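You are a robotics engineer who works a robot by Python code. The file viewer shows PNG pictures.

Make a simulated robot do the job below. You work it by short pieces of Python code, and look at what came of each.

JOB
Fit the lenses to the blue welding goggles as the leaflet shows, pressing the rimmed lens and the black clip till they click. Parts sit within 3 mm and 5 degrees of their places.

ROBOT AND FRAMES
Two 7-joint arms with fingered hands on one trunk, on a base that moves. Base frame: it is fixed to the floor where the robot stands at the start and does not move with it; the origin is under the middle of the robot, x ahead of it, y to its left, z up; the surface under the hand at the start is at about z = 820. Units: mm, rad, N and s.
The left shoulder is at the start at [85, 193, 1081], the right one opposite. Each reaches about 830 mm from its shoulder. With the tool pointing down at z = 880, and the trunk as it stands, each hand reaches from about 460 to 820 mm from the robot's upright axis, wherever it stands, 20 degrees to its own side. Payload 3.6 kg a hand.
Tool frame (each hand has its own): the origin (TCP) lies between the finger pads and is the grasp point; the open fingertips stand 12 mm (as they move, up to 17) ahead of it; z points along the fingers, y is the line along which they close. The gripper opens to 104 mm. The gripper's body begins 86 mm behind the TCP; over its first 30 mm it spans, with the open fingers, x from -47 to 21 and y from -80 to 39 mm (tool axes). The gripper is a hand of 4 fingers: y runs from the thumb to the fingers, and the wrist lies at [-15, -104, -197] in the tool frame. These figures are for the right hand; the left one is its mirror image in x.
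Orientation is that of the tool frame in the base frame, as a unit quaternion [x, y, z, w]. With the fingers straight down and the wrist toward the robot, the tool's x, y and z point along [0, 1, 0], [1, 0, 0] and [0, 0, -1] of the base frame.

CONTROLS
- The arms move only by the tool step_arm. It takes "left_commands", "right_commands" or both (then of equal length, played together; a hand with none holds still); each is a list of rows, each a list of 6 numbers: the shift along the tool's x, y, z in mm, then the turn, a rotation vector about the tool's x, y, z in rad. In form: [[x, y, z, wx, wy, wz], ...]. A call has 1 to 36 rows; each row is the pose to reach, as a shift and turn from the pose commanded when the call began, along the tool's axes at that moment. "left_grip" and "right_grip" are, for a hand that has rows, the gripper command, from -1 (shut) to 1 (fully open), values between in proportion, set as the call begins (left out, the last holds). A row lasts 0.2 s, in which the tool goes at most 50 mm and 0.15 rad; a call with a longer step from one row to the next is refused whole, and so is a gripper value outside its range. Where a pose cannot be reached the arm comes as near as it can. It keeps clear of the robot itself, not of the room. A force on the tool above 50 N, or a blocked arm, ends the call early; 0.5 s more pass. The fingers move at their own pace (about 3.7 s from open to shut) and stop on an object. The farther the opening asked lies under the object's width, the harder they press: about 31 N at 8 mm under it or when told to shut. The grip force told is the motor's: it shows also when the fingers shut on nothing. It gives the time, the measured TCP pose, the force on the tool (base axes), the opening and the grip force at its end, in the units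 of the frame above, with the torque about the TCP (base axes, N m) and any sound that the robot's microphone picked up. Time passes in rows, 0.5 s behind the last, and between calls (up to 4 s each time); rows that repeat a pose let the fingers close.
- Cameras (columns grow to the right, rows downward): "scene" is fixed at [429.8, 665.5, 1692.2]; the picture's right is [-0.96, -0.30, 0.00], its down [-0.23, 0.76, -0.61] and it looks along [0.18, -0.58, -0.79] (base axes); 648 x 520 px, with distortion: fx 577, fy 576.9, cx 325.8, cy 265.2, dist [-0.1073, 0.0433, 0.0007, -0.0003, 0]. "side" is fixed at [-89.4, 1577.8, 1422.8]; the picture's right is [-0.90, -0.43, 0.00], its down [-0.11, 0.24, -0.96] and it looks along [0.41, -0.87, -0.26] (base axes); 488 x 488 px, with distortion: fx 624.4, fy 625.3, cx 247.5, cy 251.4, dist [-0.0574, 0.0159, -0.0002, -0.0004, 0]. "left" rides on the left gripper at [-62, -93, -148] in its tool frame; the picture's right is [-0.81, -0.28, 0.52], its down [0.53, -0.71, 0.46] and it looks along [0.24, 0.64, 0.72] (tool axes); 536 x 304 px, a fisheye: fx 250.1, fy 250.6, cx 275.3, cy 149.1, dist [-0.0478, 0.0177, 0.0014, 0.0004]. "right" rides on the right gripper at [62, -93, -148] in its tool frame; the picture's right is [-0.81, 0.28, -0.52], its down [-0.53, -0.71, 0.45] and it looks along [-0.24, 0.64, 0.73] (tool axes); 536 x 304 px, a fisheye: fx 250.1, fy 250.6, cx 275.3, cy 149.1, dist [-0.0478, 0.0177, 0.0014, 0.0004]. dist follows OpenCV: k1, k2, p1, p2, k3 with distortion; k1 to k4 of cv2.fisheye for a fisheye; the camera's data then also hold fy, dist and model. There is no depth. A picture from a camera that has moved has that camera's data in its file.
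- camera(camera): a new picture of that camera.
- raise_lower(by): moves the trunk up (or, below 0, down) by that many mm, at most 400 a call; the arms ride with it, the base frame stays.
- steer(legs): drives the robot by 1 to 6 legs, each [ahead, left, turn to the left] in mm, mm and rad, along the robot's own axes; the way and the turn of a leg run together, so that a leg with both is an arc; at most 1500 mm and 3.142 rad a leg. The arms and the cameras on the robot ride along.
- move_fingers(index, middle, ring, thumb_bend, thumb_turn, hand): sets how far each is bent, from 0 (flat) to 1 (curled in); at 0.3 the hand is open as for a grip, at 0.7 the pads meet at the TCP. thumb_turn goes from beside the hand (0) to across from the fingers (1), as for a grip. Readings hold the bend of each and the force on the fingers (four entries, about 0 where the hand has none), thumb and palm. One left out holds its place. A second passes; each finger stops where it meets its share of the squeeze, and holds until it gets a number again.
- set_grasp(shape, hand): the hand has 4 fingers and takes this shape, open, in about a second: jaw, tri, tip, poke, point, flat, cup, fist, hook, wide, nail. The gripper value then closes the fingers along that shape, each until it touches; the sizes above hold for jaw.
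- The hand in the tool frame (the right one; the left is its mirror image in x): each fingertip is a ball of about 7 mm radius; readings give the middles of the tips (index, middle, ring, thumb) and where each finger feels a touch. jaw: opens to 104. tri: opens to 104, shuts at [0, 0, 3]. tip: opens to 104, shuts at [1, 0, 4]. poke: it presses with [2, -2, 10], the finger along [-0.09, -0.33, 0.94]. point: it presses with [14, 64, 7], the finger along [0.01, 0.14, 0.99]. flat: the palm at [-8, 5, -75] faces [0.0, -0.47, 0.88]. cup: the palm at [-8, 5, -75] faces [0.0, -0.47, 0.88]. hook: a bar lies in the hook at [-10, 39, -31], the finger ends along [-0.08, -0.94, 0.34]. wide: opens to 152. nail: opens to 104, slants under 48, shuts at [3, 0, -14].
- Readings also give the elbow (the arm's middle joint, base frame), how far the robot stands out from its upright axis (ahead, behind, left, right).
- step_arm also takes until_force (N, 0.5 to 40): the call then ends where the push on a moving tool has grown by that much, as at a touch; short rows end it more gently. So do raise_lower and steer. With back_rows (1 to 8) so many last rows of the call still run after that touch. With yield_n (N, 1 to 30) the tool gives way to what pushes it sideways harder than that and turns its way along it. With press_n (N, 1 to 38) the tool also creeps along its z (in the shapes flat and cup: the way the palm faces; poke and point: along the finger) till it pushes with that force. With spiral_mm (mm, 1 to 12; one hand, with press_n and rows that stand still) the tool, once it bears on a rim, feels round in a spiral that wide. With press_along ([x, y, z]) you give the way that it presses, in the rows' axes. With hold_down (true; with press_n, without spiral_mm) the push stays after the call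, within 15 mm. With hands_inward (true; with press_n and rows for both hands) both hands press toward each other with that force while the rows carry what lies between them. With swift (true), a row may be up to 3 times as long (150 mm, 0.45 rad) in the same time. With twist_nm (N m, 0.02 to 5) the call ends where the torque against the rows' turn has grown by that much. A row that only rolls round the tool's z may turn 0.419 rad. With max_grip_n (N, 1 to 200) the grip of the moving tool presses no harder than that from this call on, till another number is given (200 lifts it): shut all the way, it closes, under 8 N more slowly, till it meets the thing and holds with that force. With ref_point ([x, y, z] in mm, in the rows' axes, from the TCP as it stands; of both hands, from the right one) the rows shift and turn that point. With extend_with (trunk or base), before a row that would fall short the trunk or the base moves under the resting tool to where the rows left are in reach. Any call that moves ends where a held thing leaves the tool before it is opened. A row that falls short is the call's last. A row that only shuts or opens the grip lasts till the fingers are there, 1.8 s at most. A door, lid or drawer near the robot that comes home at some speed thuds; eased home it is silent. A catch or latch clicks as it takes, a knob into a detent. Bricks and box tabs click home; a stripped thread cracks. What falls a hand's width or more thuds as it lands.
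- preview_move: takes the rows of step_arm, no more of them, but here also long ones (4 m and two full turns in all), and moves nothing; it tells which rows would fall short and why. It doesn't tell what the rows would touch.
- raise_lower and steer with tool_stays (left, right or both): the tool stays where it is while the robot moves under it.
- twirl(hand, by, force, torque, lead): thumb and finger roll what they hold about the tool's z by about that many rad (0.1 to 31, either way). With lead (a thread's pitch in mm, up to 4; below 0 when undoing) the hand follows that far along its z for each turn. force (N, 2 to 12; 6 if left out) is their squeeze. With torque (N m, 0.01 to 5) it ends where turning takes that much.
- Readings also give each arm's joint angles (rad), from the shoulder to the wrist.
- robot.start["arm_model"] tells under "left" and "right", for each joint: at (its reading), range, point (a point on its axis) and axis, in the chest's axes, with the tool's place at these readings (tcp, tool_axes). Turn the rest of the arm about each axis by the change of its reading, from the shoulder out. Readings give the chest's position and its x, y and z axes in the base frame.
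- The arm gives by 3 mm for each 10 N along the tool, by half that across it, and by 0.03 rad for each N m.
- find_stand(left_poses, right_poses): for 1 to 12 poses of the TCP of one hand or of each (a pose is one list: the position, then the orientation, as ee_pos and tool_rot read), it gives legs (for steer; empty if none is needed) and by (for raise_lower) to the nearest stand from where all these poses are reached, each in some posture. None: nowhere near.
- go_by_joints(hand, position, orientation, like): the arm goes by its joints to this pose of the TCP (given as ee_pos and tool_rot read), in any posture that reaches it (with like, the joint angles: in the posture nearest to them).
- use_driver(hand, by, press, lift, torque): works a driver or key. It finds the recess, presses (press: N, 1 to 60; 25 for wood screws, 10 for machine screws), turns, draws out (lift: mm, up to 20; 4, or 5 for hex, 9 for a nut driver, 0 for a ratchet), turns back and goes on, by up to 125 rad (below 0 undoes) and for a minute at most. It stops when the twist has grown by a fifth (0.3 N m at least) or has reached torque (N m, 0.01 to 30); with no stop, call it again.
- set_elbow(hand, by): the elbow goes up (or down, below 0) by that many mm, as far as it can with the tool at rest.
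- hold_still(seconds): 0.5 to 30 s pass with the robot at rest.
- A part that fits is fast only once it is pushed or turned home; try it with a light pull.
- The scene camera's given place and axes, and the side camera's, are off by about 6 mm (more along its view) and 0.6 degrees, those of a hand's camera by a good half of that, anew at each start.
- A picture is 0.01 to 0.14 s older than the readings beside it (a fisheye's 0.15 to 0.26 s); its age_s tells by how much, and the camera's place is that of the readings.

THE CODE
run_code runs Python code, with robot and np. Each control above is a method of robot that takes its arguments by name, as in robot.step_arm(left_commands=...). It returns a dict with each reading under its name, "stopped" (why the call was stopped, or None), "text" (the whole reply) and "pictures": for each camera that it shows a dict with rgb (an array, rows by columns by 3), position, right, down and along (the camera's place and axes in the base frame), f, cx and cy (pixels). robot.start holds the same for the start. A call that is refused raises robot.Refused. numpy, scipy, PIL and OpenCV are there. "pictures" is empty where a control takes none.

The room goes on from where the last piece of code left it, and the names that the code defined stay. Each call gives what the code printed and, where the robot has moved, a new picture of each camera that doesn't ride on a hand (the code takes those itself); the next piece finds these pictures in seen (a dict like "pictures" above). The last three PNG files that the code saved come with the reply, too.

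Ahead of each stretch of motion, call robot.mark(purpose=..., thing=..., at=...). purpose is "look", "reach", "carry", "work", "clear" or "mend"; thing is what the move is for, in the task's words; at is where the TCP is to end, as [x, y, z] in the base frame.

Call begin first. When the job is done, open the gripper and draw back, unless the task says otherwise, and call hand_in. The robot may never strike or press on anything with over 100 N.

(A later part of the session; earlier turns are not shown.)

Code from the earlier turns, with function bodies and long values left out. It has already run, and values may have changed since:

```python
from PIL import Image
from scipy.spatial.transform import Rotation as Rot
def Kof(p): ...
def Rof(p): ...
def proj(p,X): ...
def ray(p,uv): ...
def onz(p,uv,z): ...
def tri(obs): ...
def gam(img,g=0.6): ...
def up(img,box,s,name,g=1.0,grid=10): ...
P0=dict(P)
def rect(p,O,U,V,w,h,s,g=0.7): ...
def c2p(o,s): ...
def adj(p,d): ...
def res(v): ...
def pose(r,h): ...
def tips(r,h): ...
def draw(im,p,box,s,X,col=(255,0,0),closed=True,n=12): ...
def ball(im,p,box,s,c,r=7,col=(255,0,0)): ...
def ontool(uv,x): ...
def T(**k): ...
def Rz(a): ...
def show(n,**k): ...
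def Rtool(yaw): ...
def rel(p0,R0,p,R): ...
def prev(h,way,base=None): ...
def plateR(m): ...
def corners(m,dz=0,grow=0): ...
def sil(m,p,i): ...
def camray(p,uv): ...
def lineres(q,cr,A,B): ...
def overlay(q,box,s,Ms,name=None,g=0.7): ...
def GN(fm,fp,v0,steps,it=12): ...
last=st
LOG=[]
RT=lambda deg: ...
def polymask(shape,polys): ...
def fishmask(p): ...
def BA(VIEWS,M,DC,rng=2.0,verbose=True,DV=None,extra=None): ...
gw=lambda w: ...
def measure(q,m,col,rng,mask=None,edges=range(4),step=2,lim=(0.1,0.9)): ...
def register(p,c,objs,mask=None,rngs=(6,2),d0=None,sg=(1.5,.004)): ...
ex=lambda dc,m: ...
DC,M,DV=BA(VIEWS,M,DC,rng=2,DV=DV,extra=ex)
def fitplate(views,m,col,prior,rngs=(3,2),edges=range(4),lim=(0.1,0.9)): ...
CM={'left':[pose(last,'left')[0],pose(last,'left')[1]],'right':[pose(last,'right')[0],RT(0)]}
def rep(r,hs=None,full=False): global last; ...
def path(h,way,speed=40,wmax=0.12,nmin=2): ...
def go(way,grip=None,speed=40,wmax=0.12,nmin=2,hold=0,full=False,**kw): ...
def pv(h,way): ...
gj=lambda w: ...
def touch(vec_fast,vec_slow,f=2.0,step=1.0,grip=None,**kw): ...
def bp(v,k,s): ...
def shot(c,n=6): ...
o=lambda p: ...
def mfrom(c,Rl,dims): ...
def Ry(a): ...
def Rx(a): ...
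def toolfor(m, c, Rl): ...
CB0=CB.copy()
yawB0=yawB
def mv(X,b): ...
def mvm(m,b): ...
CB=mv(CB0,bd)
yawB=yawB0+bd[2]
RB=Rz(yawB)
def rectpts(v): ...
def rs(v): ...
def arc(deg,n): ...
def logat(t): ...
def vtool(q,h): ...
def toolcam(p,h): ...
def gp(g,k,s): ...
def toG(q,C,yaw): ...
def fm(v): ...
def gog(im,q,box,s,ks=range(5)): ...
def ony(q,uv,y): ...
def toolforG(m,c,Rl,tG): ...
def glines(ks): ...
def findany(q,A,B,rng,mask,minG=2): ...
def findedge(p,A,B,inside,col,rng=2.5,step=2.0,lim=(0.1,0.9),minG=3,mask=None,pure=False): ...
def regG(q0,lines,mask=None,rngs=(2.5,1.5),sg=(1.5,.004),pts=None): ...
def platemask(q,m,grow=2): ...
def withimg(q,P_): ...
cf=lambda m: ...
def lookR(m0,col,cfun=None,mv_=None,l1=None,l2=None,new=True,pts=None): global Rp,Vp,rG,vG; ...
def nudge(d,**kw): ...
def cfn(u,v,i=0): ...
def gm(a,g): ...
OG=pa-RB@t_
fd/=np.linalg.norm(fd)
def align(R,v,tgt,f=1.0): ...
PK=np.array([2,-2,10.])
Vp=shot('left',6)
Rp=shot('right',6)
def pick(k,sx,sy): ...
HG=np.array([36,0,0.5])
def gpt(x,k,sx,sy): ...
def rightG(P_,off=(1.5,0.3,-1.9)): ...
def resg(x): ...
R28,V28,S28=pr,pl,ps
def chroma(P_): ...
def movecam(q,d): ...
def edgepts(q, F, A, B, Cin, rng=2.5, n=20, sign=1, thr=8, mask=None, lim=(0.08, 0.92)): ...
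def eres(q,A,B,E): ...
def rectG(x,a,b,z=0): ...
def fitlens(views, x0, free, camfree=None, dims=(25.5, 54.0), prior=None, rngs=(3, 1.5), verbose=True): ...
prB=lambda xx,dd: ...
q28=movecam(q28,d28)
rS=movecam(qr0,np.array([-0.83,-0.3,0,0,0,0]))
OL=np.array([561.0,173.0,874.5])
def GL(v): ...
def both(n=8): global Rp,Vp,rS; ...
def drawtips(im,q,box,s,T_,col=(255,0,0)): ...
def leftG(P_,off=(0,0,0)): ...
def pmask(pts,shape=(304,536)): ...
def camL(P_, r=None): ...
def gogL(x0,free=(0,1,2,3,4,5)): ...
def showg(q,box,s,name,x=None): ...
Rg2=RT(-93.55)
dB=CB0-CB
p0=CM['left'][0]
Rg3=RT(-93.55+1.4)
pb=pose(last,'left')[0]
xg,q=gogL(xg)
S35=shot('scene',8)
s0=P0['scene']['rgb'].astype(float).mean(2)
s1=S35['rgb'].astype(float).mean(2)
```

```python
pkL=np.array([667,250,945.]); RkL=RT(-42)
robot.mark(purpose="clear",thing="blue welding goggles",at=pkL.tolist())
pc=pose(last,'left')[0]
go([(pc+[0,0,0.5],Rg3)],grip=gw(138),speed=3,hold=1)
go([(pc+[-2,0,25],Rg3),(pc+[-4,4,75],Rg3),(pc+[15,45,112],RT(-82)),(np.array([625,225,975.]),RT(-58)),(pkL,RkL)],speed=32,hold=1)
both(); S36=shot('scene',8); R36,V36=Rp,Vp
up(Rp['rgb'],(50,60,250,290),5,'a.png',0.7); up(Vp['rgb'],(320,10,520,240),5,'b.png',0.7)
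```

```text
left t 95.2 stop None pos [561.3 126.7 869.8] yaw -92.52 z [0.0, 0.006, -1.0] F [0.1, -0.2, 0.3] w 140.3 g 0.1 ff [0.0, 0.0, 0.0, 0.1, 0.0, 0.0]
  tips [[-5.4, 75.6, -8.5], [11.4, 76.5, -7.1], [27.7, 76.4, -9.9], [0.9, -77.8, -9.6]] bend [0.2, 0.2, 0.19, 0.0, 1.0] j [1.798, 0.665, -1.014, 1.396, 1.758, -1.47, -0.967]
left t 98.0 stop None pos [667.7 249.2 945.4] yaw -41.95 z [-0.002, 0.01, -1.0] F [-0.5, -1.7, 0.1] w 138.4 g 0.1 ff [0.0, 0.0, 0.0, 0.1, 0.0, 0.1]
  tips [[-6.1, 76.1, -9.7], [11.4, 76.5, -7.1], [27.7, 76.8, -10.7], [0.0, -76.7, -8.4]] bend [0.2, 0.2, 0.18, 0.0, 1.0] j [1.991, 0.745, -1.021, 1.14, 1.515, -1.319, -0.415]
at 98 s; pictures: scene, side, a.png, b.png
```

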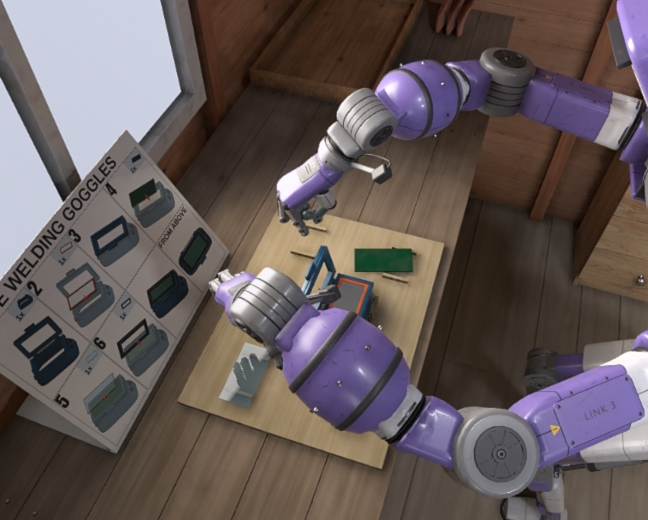

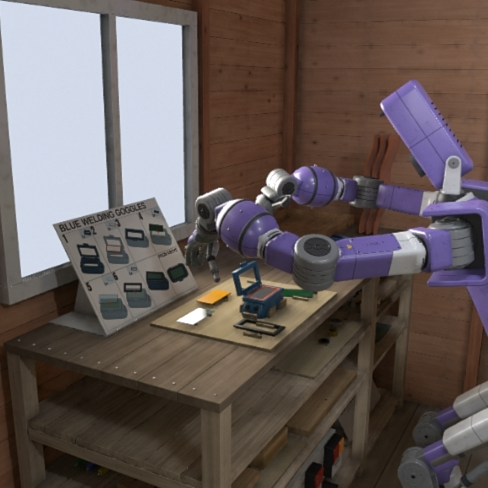

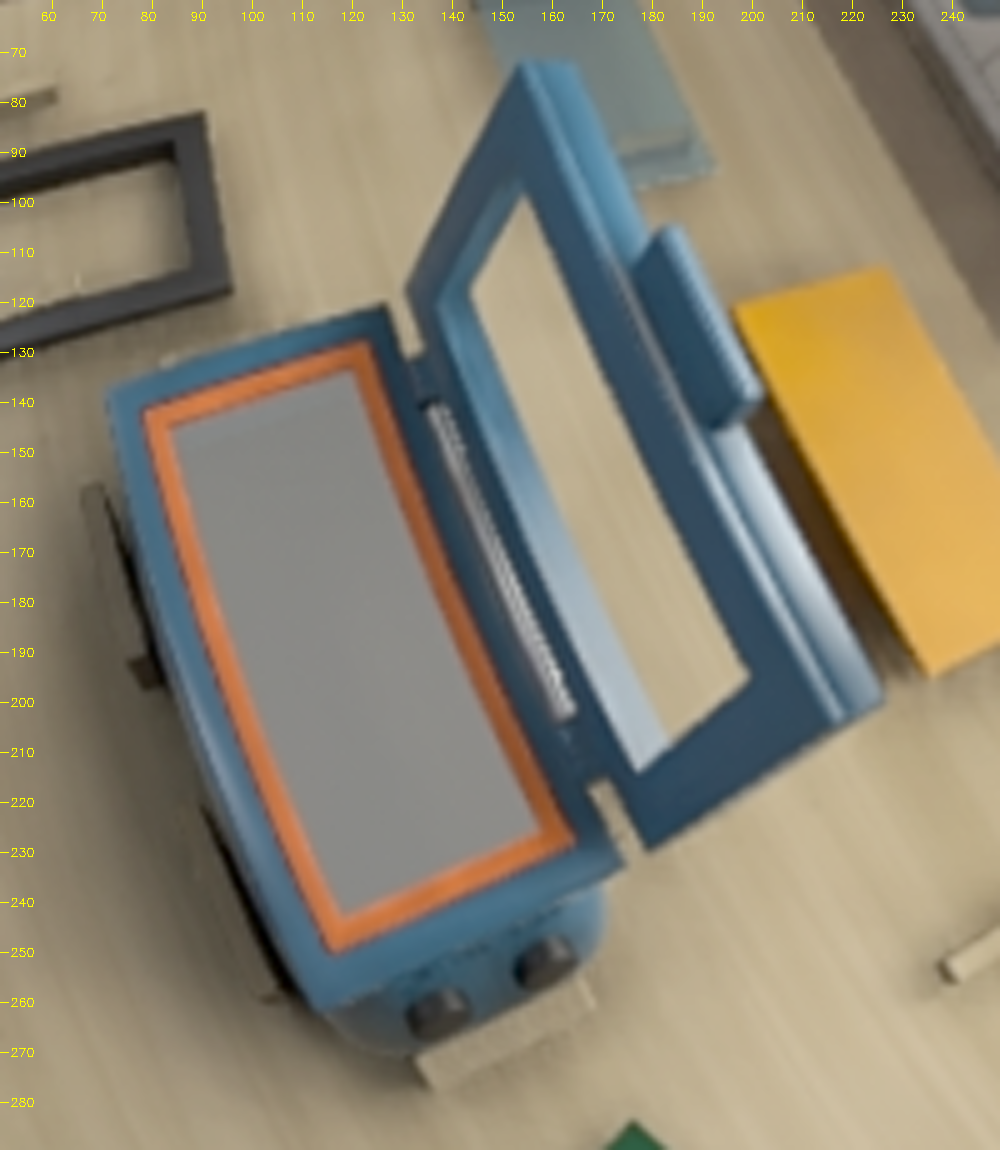

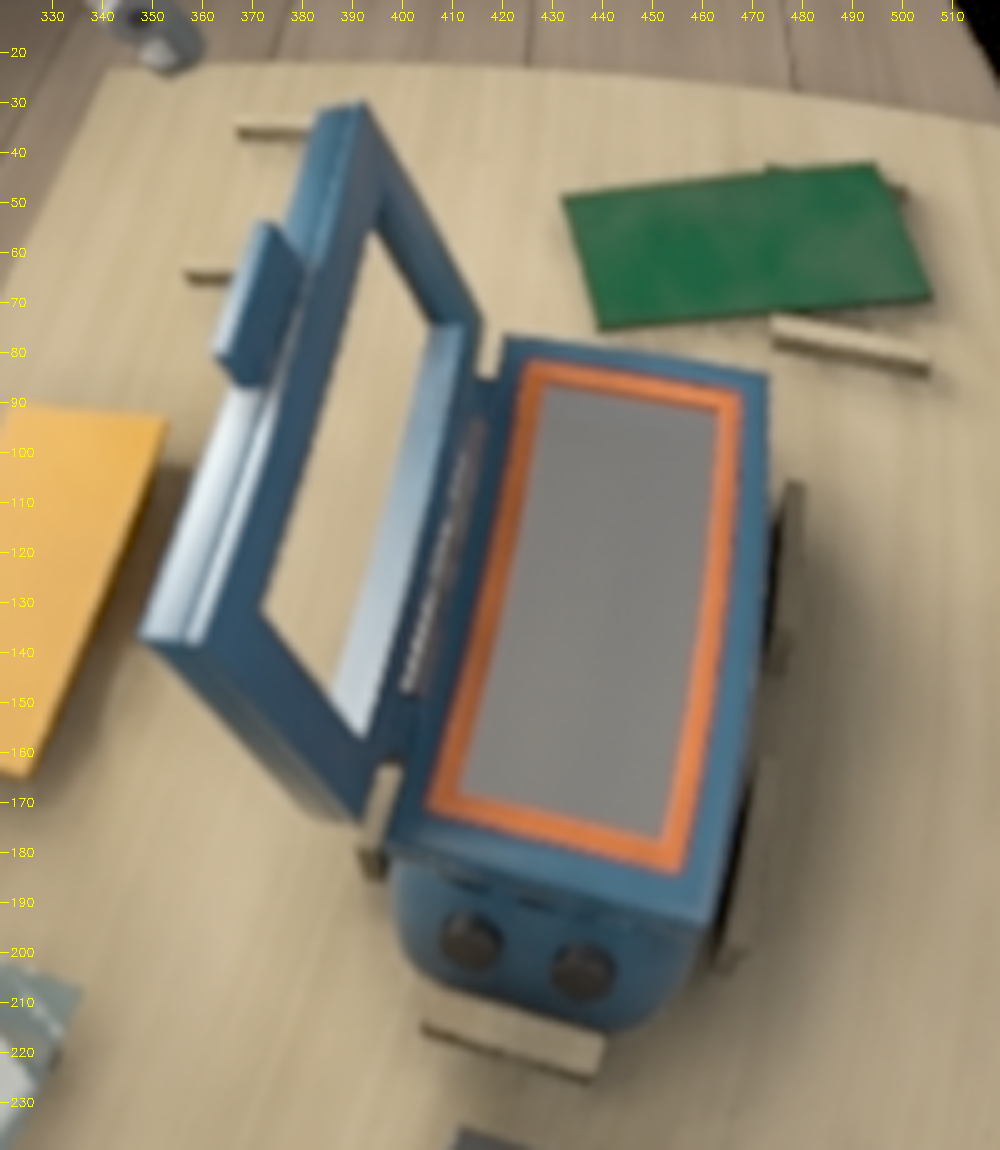

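```python
x0=np.array([5.5,-43.5,0.3,0,0,0.025])
xr,_=fitlens([(rS,None)],x0,[0,1,5],dims=(25.6,54.2),rngs=(5,2,1.5))
ql=camL(Vp); xl,_=fitlens([(ql,None)],x0,[0,1,5],dims=(25.95,54.6),rngs=(5,2,1.5))
CB1,yawB1,RB1,OG1,OL1=CB.copy(),yawB,RB.copy(),OG.copy(),OL.copy()
sh=RB1@np.r_[xr[:2],0]
CB=CB1+sh; yawB=yawB1+xr[5]; RB=Rot.from_rotvec([0,0,yawB]).as_matrix(); OG=OG1+sh; OL=OL1+RB1@np.r_[(xl[:2]+xg[:2])/2,0]
print('CB',CB,np.degrees(yawB),'OG',OG,'OL',OL)
def reframe(q,x):
    q=dict(q); Rm=Rot.from_rotvec([0,0,x[5]]).as_matrix()
    q['position']=Rm.T@(np.array(q['position'])-np.r_[x[:2],0])
    for k in('right','down','along'): q[k]=Rm.T@np.array(q[k])
    return q
rS=reframe(rS,xr); vG=reframe(ql,xl)
rS=regG(rS,glines([0,3,4]),rngs=(2.5,1.5)); vG=regG(vG,glines([0,3,4]),rngs=(2.5,1.5))
fitlens([(rS,None),(vG,None)],np.array([0,0,0.3,0,0,0]),[0,1,2,3,4,5],dims=(25.75,54.4))
a_=np.radians(15.7); er=np.array([np.sin(a_),0,np.cos(a_)]); en=np.array([np.cos(a_),0,-np.sin(a_)])
for nm,a,b in [('lid top +y',(165,72),(347,137.3)),('lid under +y',(153,71.5),(360,138.5)),('lid top -y',(226.7,200),(383,31.5)),('lid under -y',(216.5,205),(393,29.5)),('tab tip top +y',(186,104.3),(362,81)),('tab tip under +y',(181,105),(366,81.5)),('tab tip top -y',(202.5,140),(371,54)),('tab root under +y',(176,113.5),(372,87))]:
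    X_,e_=tri([(rS,a),(vG,b)]); print(nm,X_,'r',((X_-HG)@er).round(1),'n',((X_-HG)@en).round(1),np.round(e_,1).tolist())
Image.fromarray(gog(up(rS['rgb'],(50,60,250,290),5,None,0.7),rS,(50,60,250,290),5,[0,1,3,4])).save('a.png')
Image.fromarray(gog(up(vG['rgb'],(320,10,520,240),5,None,0.7),vG,(320,10,520,240),5,[0,1,3,4])).save('b.png')
```

```text
lens [  4.29 -43.08   0.3 ] [0.   0.   1.97] cam [0. 0. 0.] [0. 0. 0.] [(20, 0.13), (20, 0.15), (20, 0.19), (20, 0.15)]
lens [  6.53 -44.62   0.3 ] [0.   0.   2.25] cam [0. 0. 0.] [0. 0. 0.] [(20, 0.03), (20, 0.05), (20, 0.02), (20, 0.06)]
CB [562.97 129.63 873.22] -1.5416696998796995 OG [561.58 128.25 876.11] OL [564.46 128.18 874.5 ]
regG [0.57 0.01 0.09] [-0.08 -0.03  0.09] 0.5169303874923438 270
regG [ 0.34 -0.04  0.3 ] [-0.1  -0.02  0.11] 0.35627874463525777 269
regG [ 0.56 -0.12 -0.26] [ 0.06 -0.02  0.04] 0.39659952513620006 231
regG [ 0.55 -0.15 -0.43] [ 0.06 -0.02  0.02] 0.33610501748189964 226
lens [0.35 0.08 0.52] [-0.15 -0.47 -0.11] cam [0. 0. 0.] [0. 0. 0.] [(20, 0.06), (20, 0.18), (20, 0.02), (20, -0.21), (20, 0.0), (20, -0.07), (20, 0.05), (20, 0.39)]
lid top +y [65.35 61.97 63.29] r 68.4 n 11.3 [[-0.1, 0.1], [-0.1, -0.1]]
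lid under +y [53.28 62.39 66.33] r 68.1 n -1.2 [[0.1, -0.1], [0.2, 0.1]]
lid top -y [ 64.4  -62.09  63.32] r 68.2 n 10.3 [[0.4, -0.2], [0.3, 0.1]]
lid under -y [ 53.42 -62.37  66.13] r 67.9 n -1.0 [[-0.1, 0.1], [-0.1, -0.0]]
tab tip top +y [64.48 15.84 74.51] r 79.0 n 7.4 [[-0.4, 0.2], [-0.4, -0.2]]
tab tip under +y [60.5  16.25 74.64] r 78.0 n 3.5 [[-0.1, 0.0], [-0.1, -0.0]]
tab tip top -y [ 64.47 -16.52  73.79] r 78.3 n 7.6 [[0.1, -0.0], [0.1, 0.0]]
tab root under +y [57.66 14.81 66.44] r 69.3 n 3.0 [[0.1, -0.0], [0.1, 0.0]]
at 98 s; pictures: a.png, b.png
```

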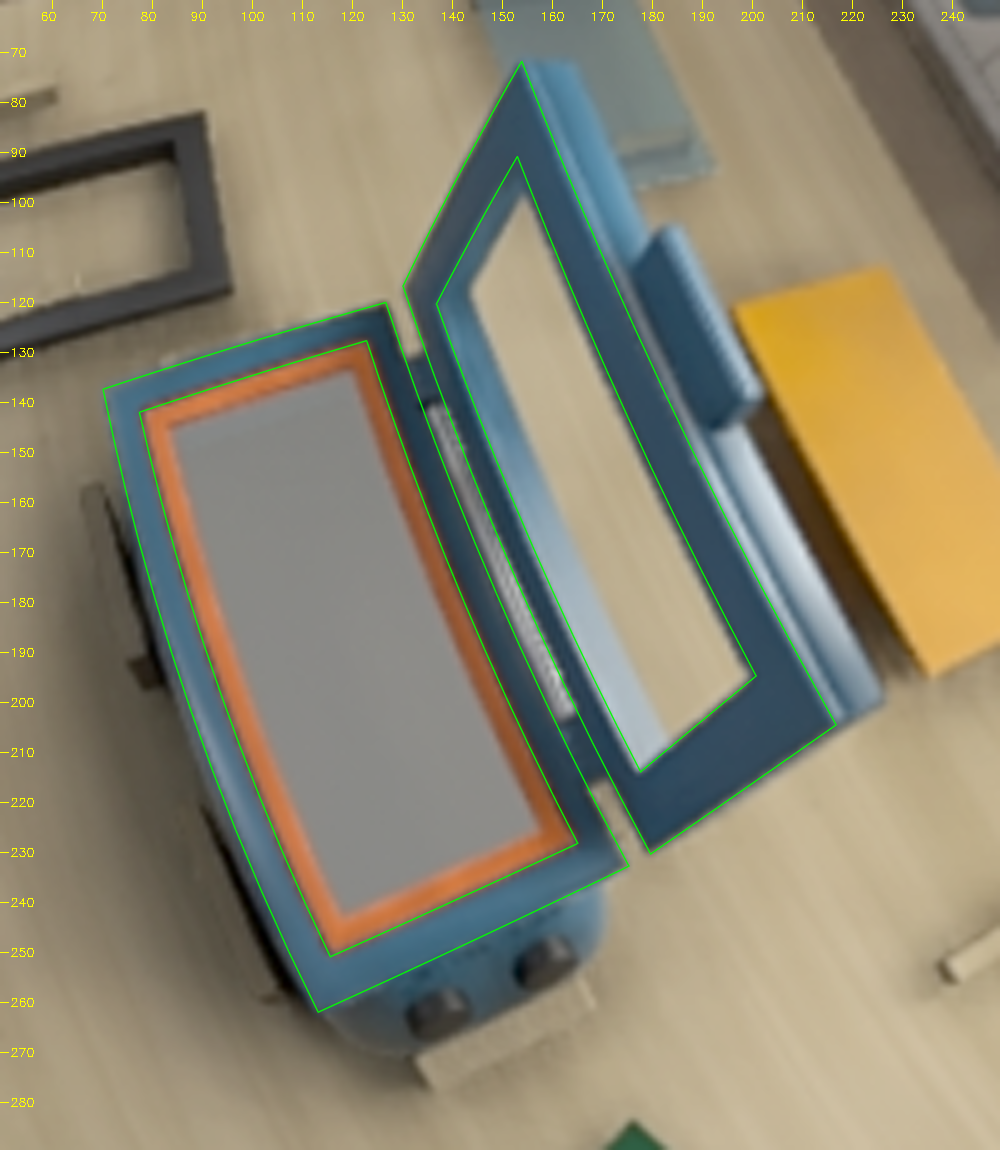

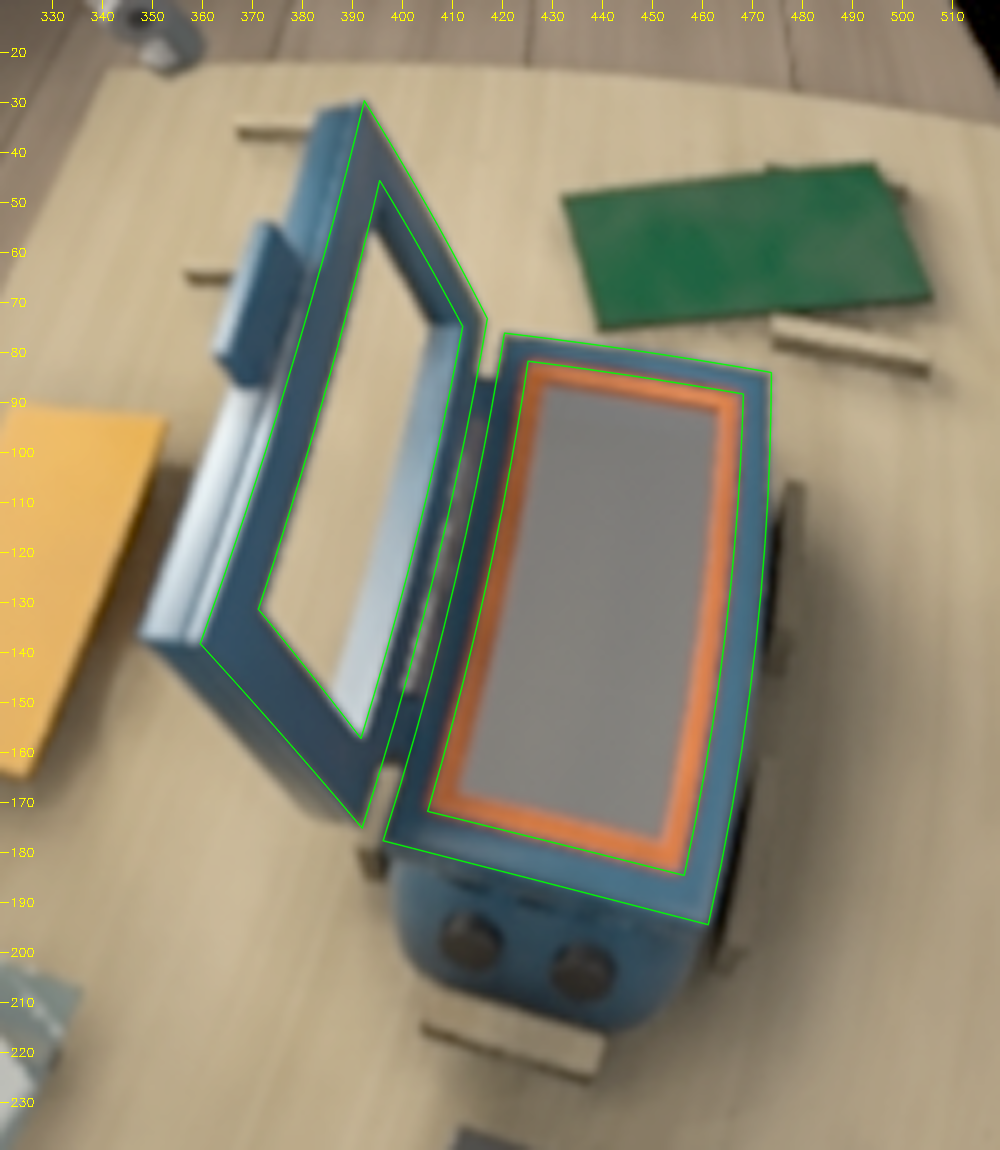

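```python
e28=[e for e in LOG if e['clock']==71.0][0]; pa,Ra=pose(e28,'right')
CBs,ys=CB,yawB; CB,yawB=CB1,yawB1
v28=leftG(V28); v28['position']=np.array([-15.9,128.52,203.49]); s28=toG(adj(S28,DC['scene']),CB1,yawB1)
CB,yawB=CBs,ys
def tl_(X): return (Ra.T@(OG1+RB1@X-pa)).round(1)
for nm,o in [('thumb IP',[(q28,(279,201.5)),(s28,(390,320))]),('idx DIP',[(v28,(515,107.5)),(s28,(373.3,321.7))]),('idx PIP',[(v28,(509,82)),(s28,(366.7,311))])]:
    X_,e_=tri(o); print(nm,tl_(X_),np.round(e_,1).tolist())
up(S36['rgb'],(265,160,345,245),12,'a.png',0.7)
pd=shot('side',8); up(pd['rgb'],(215,215,285,275),14,'b.png',0.7)
H='right'
Rpk=align(RT(-1.5),fd,np.array([0,0,-1.]),0.8)
def GR(v): return OG+RB@np.array(v,float)
wayP=[(np.array([600,55,972.]),RT(22)),(GR([-12,-25,75]),align(RT(5),fd,np.array([0,0,-1.]),0.5)),(GR([-3,0,35])-Rpk@PK,Rpk),(GR([0,0,6])-Rpk@PK,Rpk)]
pv('right',wayP+[(GR([-3,0,95]),RT(0)),(GR([75,0,95]),RT(0)),(GR([75,0,70]),RT(0)),(GR([-38,0,18]),RT(0))])
```

```text
thumb IP [  7.9 -18.2 -24.6] [[-0.8, 0.2], [-0.1, -0.3]]
idx DIP [  9.9   7.4 -11.8] [[0.0, 0.1], [-0.0, -0.0]]
idx PIP [ 13.6  16.5 -37.5] [[-0.6, -1.3], [0.2, 0.5]]
every row is in reach
right fingertips at the last pose, as now bent (base frame): [[525.0, 133.0, 892.0], [521.0, 121.0, 941.0], [518.0, 105.0, 949.0], [522.0, 136.0, 936.0]]
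at 98 s; pictures: scene, side, a.png, b.png
```

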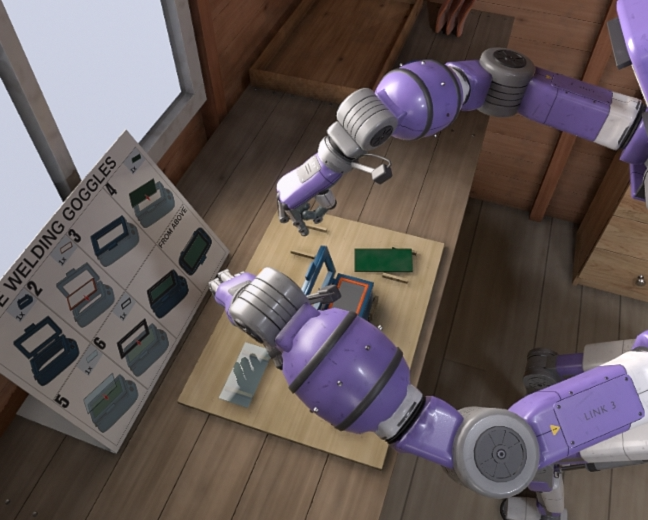

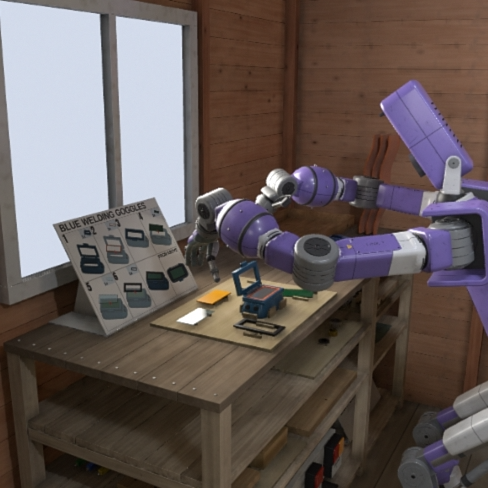

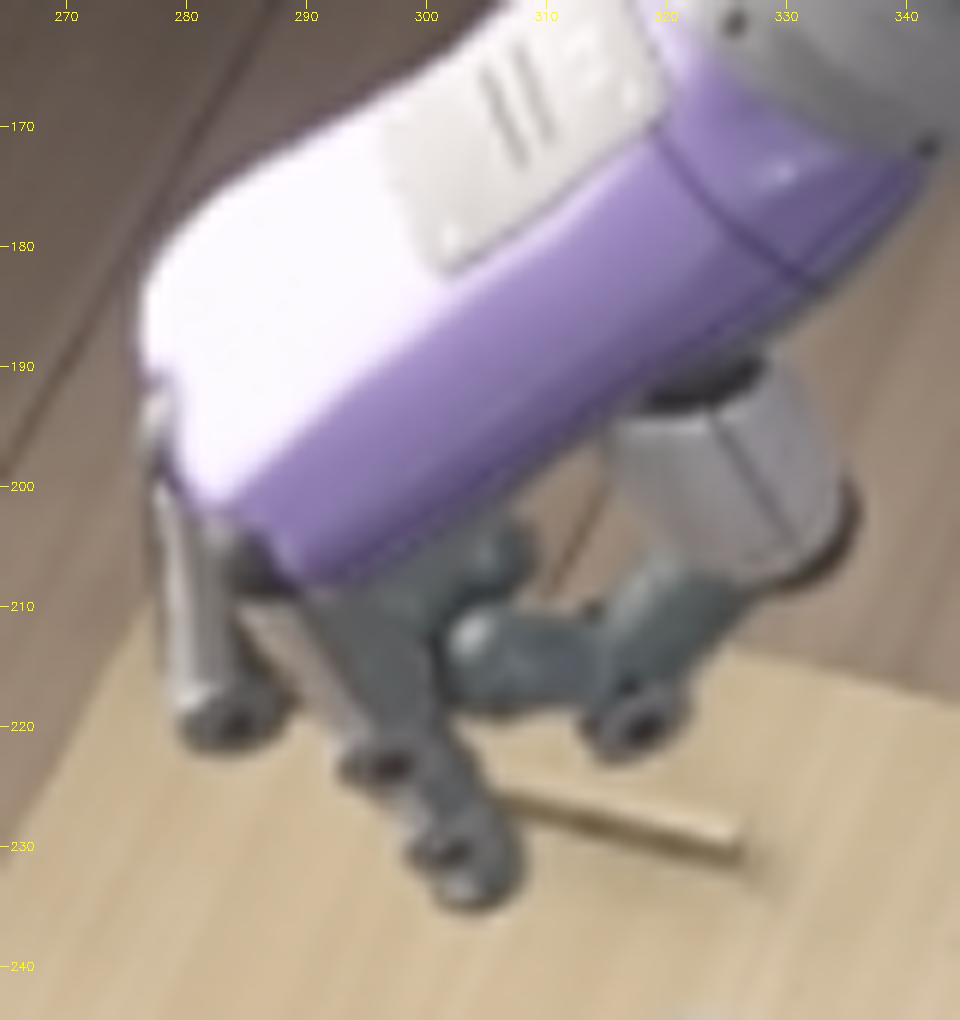

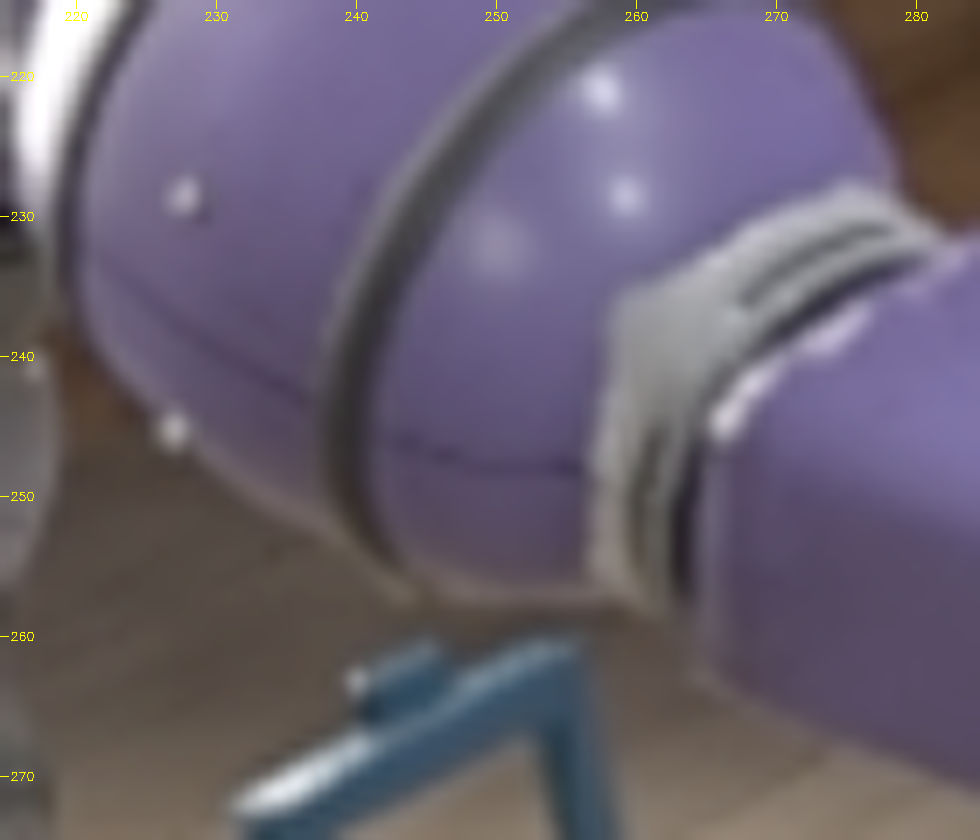

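```python
robot.mark(purpose="reach",thing="rimmed lens",at=wayP[-1][0].round(1).tolist())
go(wayP,speed=28)
robot.mark(purpose="work",thing="rimmed lens",at=(wayP[-1][0]-[0,0,7]).round(1).tolist())
Rn_=CM['right'][1]
rows=[np.r_[Rn_.T@[0,0,-d],0,0,0].tolist() for d in (3,5,7,8.5,10,11.5,13,14.5,16,17.5)]
r=robot.step_arm(right_commands=rows,until_force=18); rep(r); CM['right']=[pose(r,'right')[0],Rn_]
pa,Ra=pose(last,'right'); print([(pa+Ra@np.array(t)-OG)@RB for t in last.get('right_touch',[]) if t])
Vp=shot('left',8); vG=withimg(vG,Vp)
Image.fromarray(gog(up(vG['rgb'],(320,10,520,240),5,None,0.7),vG,(320,10,520,240),5,[0,1,3,4])).save('b.png')
```

```text
right t 100.6 stop None pos [562.1 126.5 893.6] yaw -2.01 z [0.274, 0.068, -0.959] F [-0.1, -0.2, -0.6] w 0.1 g 0.1 ff [0.0, 0.0, 0.0, 0.1, 0.0, 0.0]
  tips [[2.8, -0.2, 3.5], [-9.0, -3.9, -46.7], [-25.4, -7.1, -54.9], [6.0, -2.8, -40.4]] bend [0.71, 0.93, 0.95, 1.0, 1.0] j [2.197, 0.066, -1.705, 1.709, -2.473, 1.51, -1.356]
right t 103.1 stop None pos [563.2 126.9 885. ] yaw -2.07 z [0.283, 0.072, -0.956] F [-0.5, 0.3, 16.4] w 0.1 g 0.2 ff [16.3, 0.1, 0.1, 0.1, 0.0, 0.1]
  tips [[2.2, 0.3, 3.3], [-9.0, -3.9, -46.7], [-25.4, -7.1, -54.9], [6.0, -2.8, -40.4]] bend [0.71, 0.93, 0.95, 1.0, 1.0] j [2.182, 0.068, -1.721, 1.709, -2.505, 1.499, -1.335]
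   {'right_touch': [[4.1, 3.7, 10.8], None, None, None]}
[array([ 8.19,  3.61, -0.08])]
at 103 s; pictures: scene, side, b.png
```

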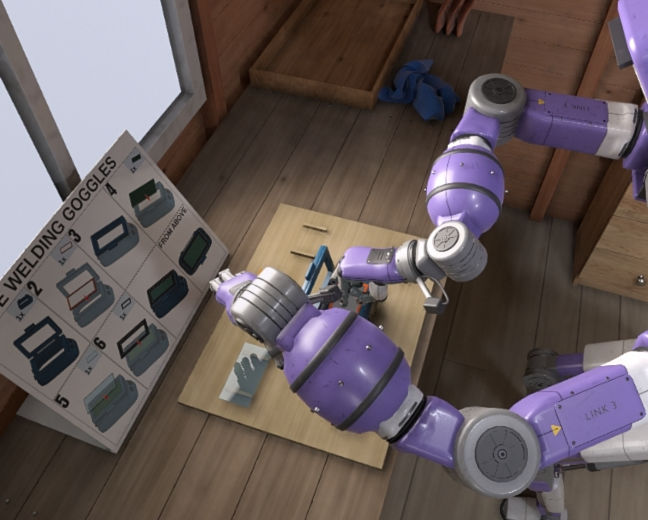

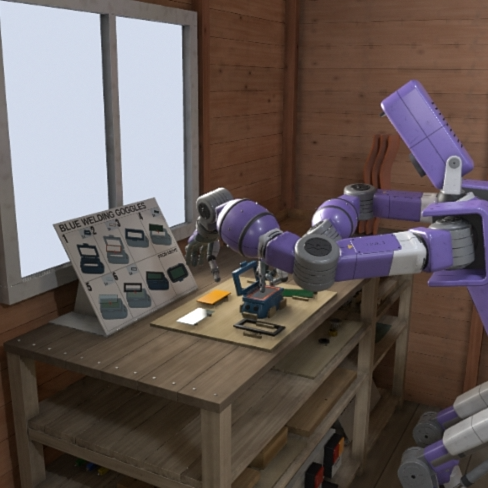

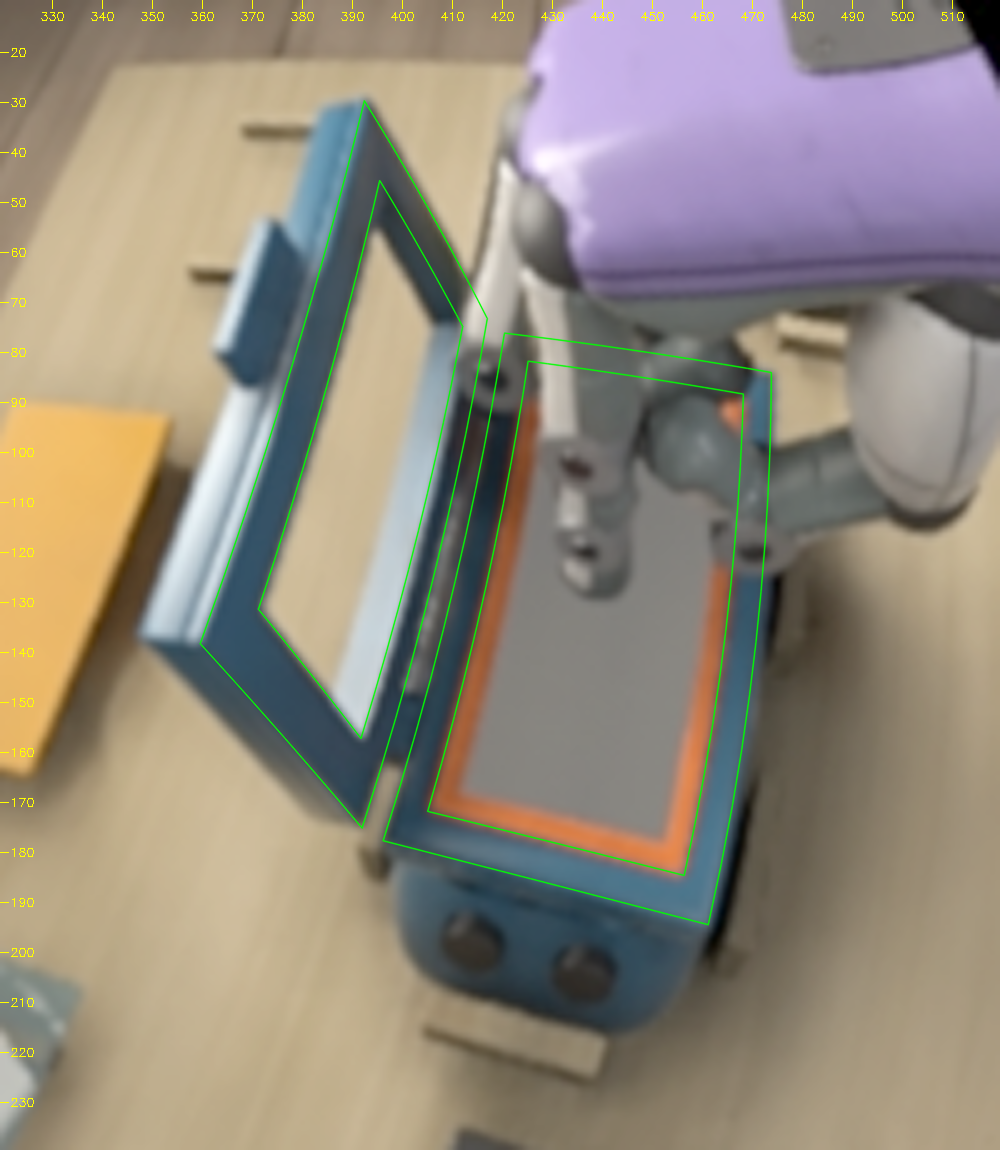

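```python
CM['right']=[wayP[-1][0]-[0,0,17.5],Rpk]
BC=np.array([2.8,-0.2,3.5]); Rv=RT(0)
def lidp(th,r_=76,n_=14.5):
    t=np.radians(th); return GR(HG+r_*np.array([-np.cos(t),0,np.sin(t)])+n_*np.array([np.sin(t),0,np.cos(t)]))-Rv@BC
robot.mark(purpose="reach",thing="flip frame of the goggles",at=lidp(108).round(1).tolist())
go([(GR([-2,-2,45]),Rpk),(GR([15,-2,92]),align(RT(0),fd,np.array([0,0,-1.]),0.35)),(GR([62,-2.5,100]),Rv),(GR([77,-2.8,88]),Rv),(lidp(109),Rv)],speed=22,wmax=0.1)
robot.mark(purpose="work",thing="flip frame of the goggles",at=lidp(0).round(1).tolist())
go([(lidp(t),Rv) for t in (104,99,94)],speed=5,hold=1,until_force=4)
Vp=shot('left',8); vG=withimg(vG,Vp)
Image.fromarray(gog(up(vG['rgb'],(320,10,520,240),5,None,0.7),vG,(320,10,520,240),5,[0,1,3,4])).save('b.png')
```

```text
right t 105.7 stop None pos [637.1 124.6 948.5] yaw 0.00 z [0.006, 0.0, -1.0] F [0.9, -1.3, -0.3] w 0.1 g 0.1 ff [0.1, 0.0, 0.1, 0.0, 0.1, 0.0]
  tips [[2.2, 0.3, 3.3], [-9.0, -3.9, -46.7], [-25.4, -7.1, -54.9], [6.0, -2.8, -40.4]] bend [0.71, 0.93, 0.95, 1.0, 1.0] j [2.283, -0.068, -1.548, 1.091, -2.07, 1.386, -1.943]
right t 107.6 stop None pos [618.1 123.4 955.4] yaw 0.00 z [0.006, 0.0, -1.0] F [-0.4, -0.5, 0.1] w 0.1 g 0.0 ff [0.1, 0.1, 0.0, 0.1, 0.1, 0.0]
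  tips [[2.2, 0.3, 3.3], [-9.0, -3.9, -46.7], [-25.4, -7.1, -54.9], [6.0, -2.8, -40.4]] bend [0.71, 0.93, 0.95, 1.0, 1.0] j [2.3, -0.035, -1.541, 1.199, -2.063, 1.433, -1.88]
at 108 s; pictures: scene, side, b.png
```

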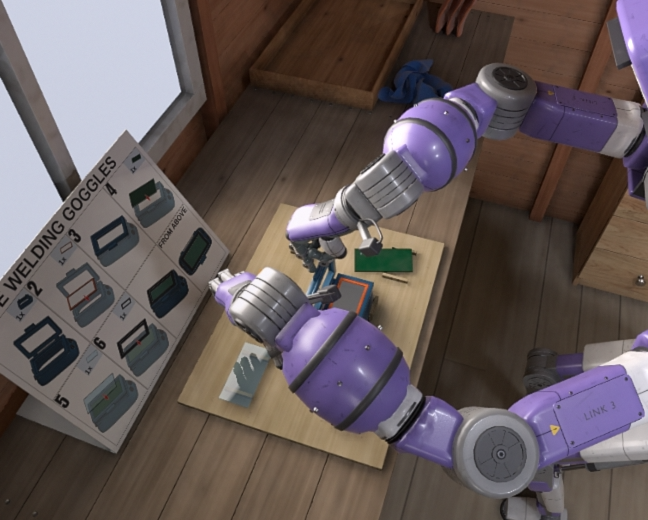

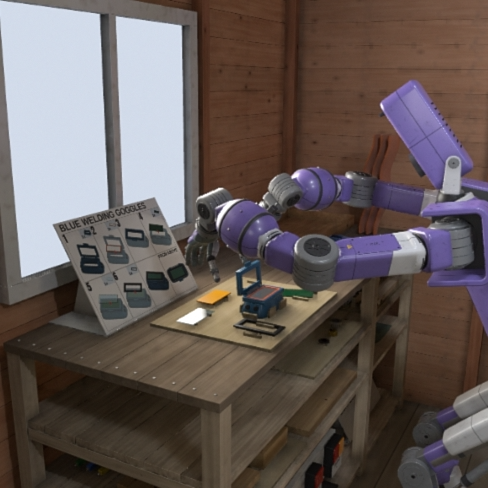

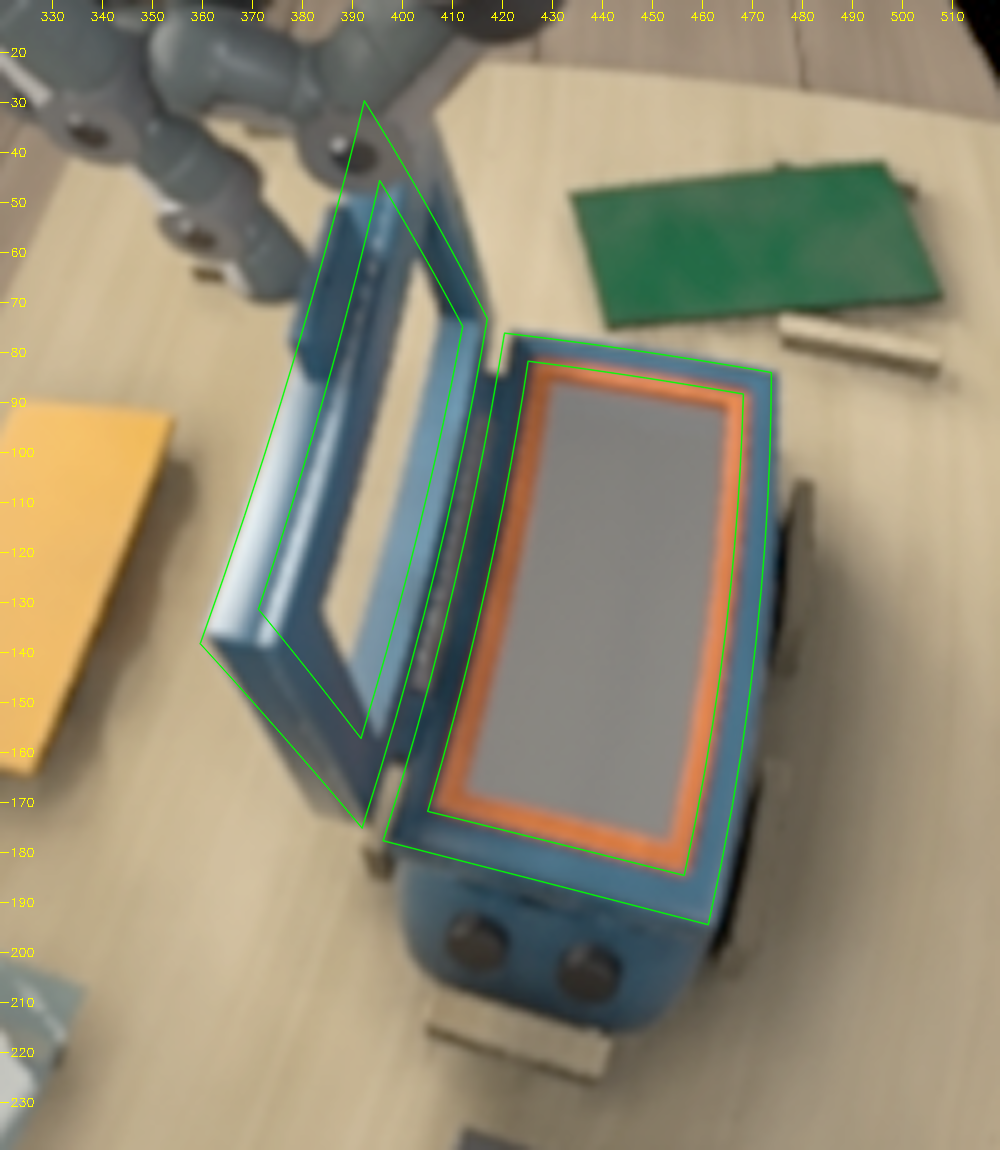

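```python
go([(lidp(t,75),Rv) for t in (85,75,65,55,45,35,25,15,7)],speed=11)
Vp=shot('left',4); A1=Vp
r=touch([0,0,-4],[0,0,-10],f=3.0,step=1.5)
pa,Ra=pose(last,'right'); print([(pa+Ra@np.array(t)-OG)@RB for t in last.get('right_touch',[]) if t])
Vp=shot('left',8); vG=withimg(vG,Vp); Rp=shot('right',8)
up(A1['rgb'],(360,40,520,240),5,'c.png',0.7)
up(Vp['rgb'],(360,40,520,240),6,'b.png',0.7); up(Rp['rgb'],(170,70,340,240),6,'a.png',0.7)
```

```text
right t 110.5 stop None pos [527.1 126.9 903.9] yaw 0.00 z [0.007, -0.001, -1.0] F [-0.2, -0.2, -0.6] w 0.1 g 0.1 ff [0.1, 0.0, 0.0, 0.0, 0.0, 0.1]
  tips [[2.2, 0.3, 3.3], [-9.0, -3.9, -46.7], [-25.4, -7.1, -54.9], [6.0, -2.8, -40.4]] bend [0.71, 0.93, 0.95, 1.0, 1.0] j [2.234, 0.042, -1.592, 1.632, -2.149, 1.564, -1.545]
right t 111.8 stop stopped in row 4 (right hand): the force on the tool changed by as much as was asked; the commanded pose now lies on the row's line, as far along as the tool got pos [527.5 127.2 899.6] yaw 0.00 z [0.006, 0.0, -1.0] F [-0.2, 0.2, 0.1] w 0.1 g 0.0 ff [0.8, 0.0, 0.1, 0.1, 0.0, 0.1]
  tips [[2.6, -0.3, 3.2], [-9.0, -3.9, -46.7], [-25.4, -7.1, -54.9], [6.0, -2.8, -40.4]] bend [0.71, 0.93, 0.95, 1.0, 1.0] j [2.229, 0.042, -1.597, 1.632, -2.154, 1.56, -1.541]
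   {'right_touch': [[6.3, 2.5, 11.0], None, None, None], 'stopped in row 4 (right hand)': "the force on the tool changed by as much as was asked; the commanded pose now lies on the row's line, as far along as the tool got"}
[array([-31.65,   4.4 ,  12.5 ])]
at 112 s; pictures: scene, side, c.png, b.png, a.png
```

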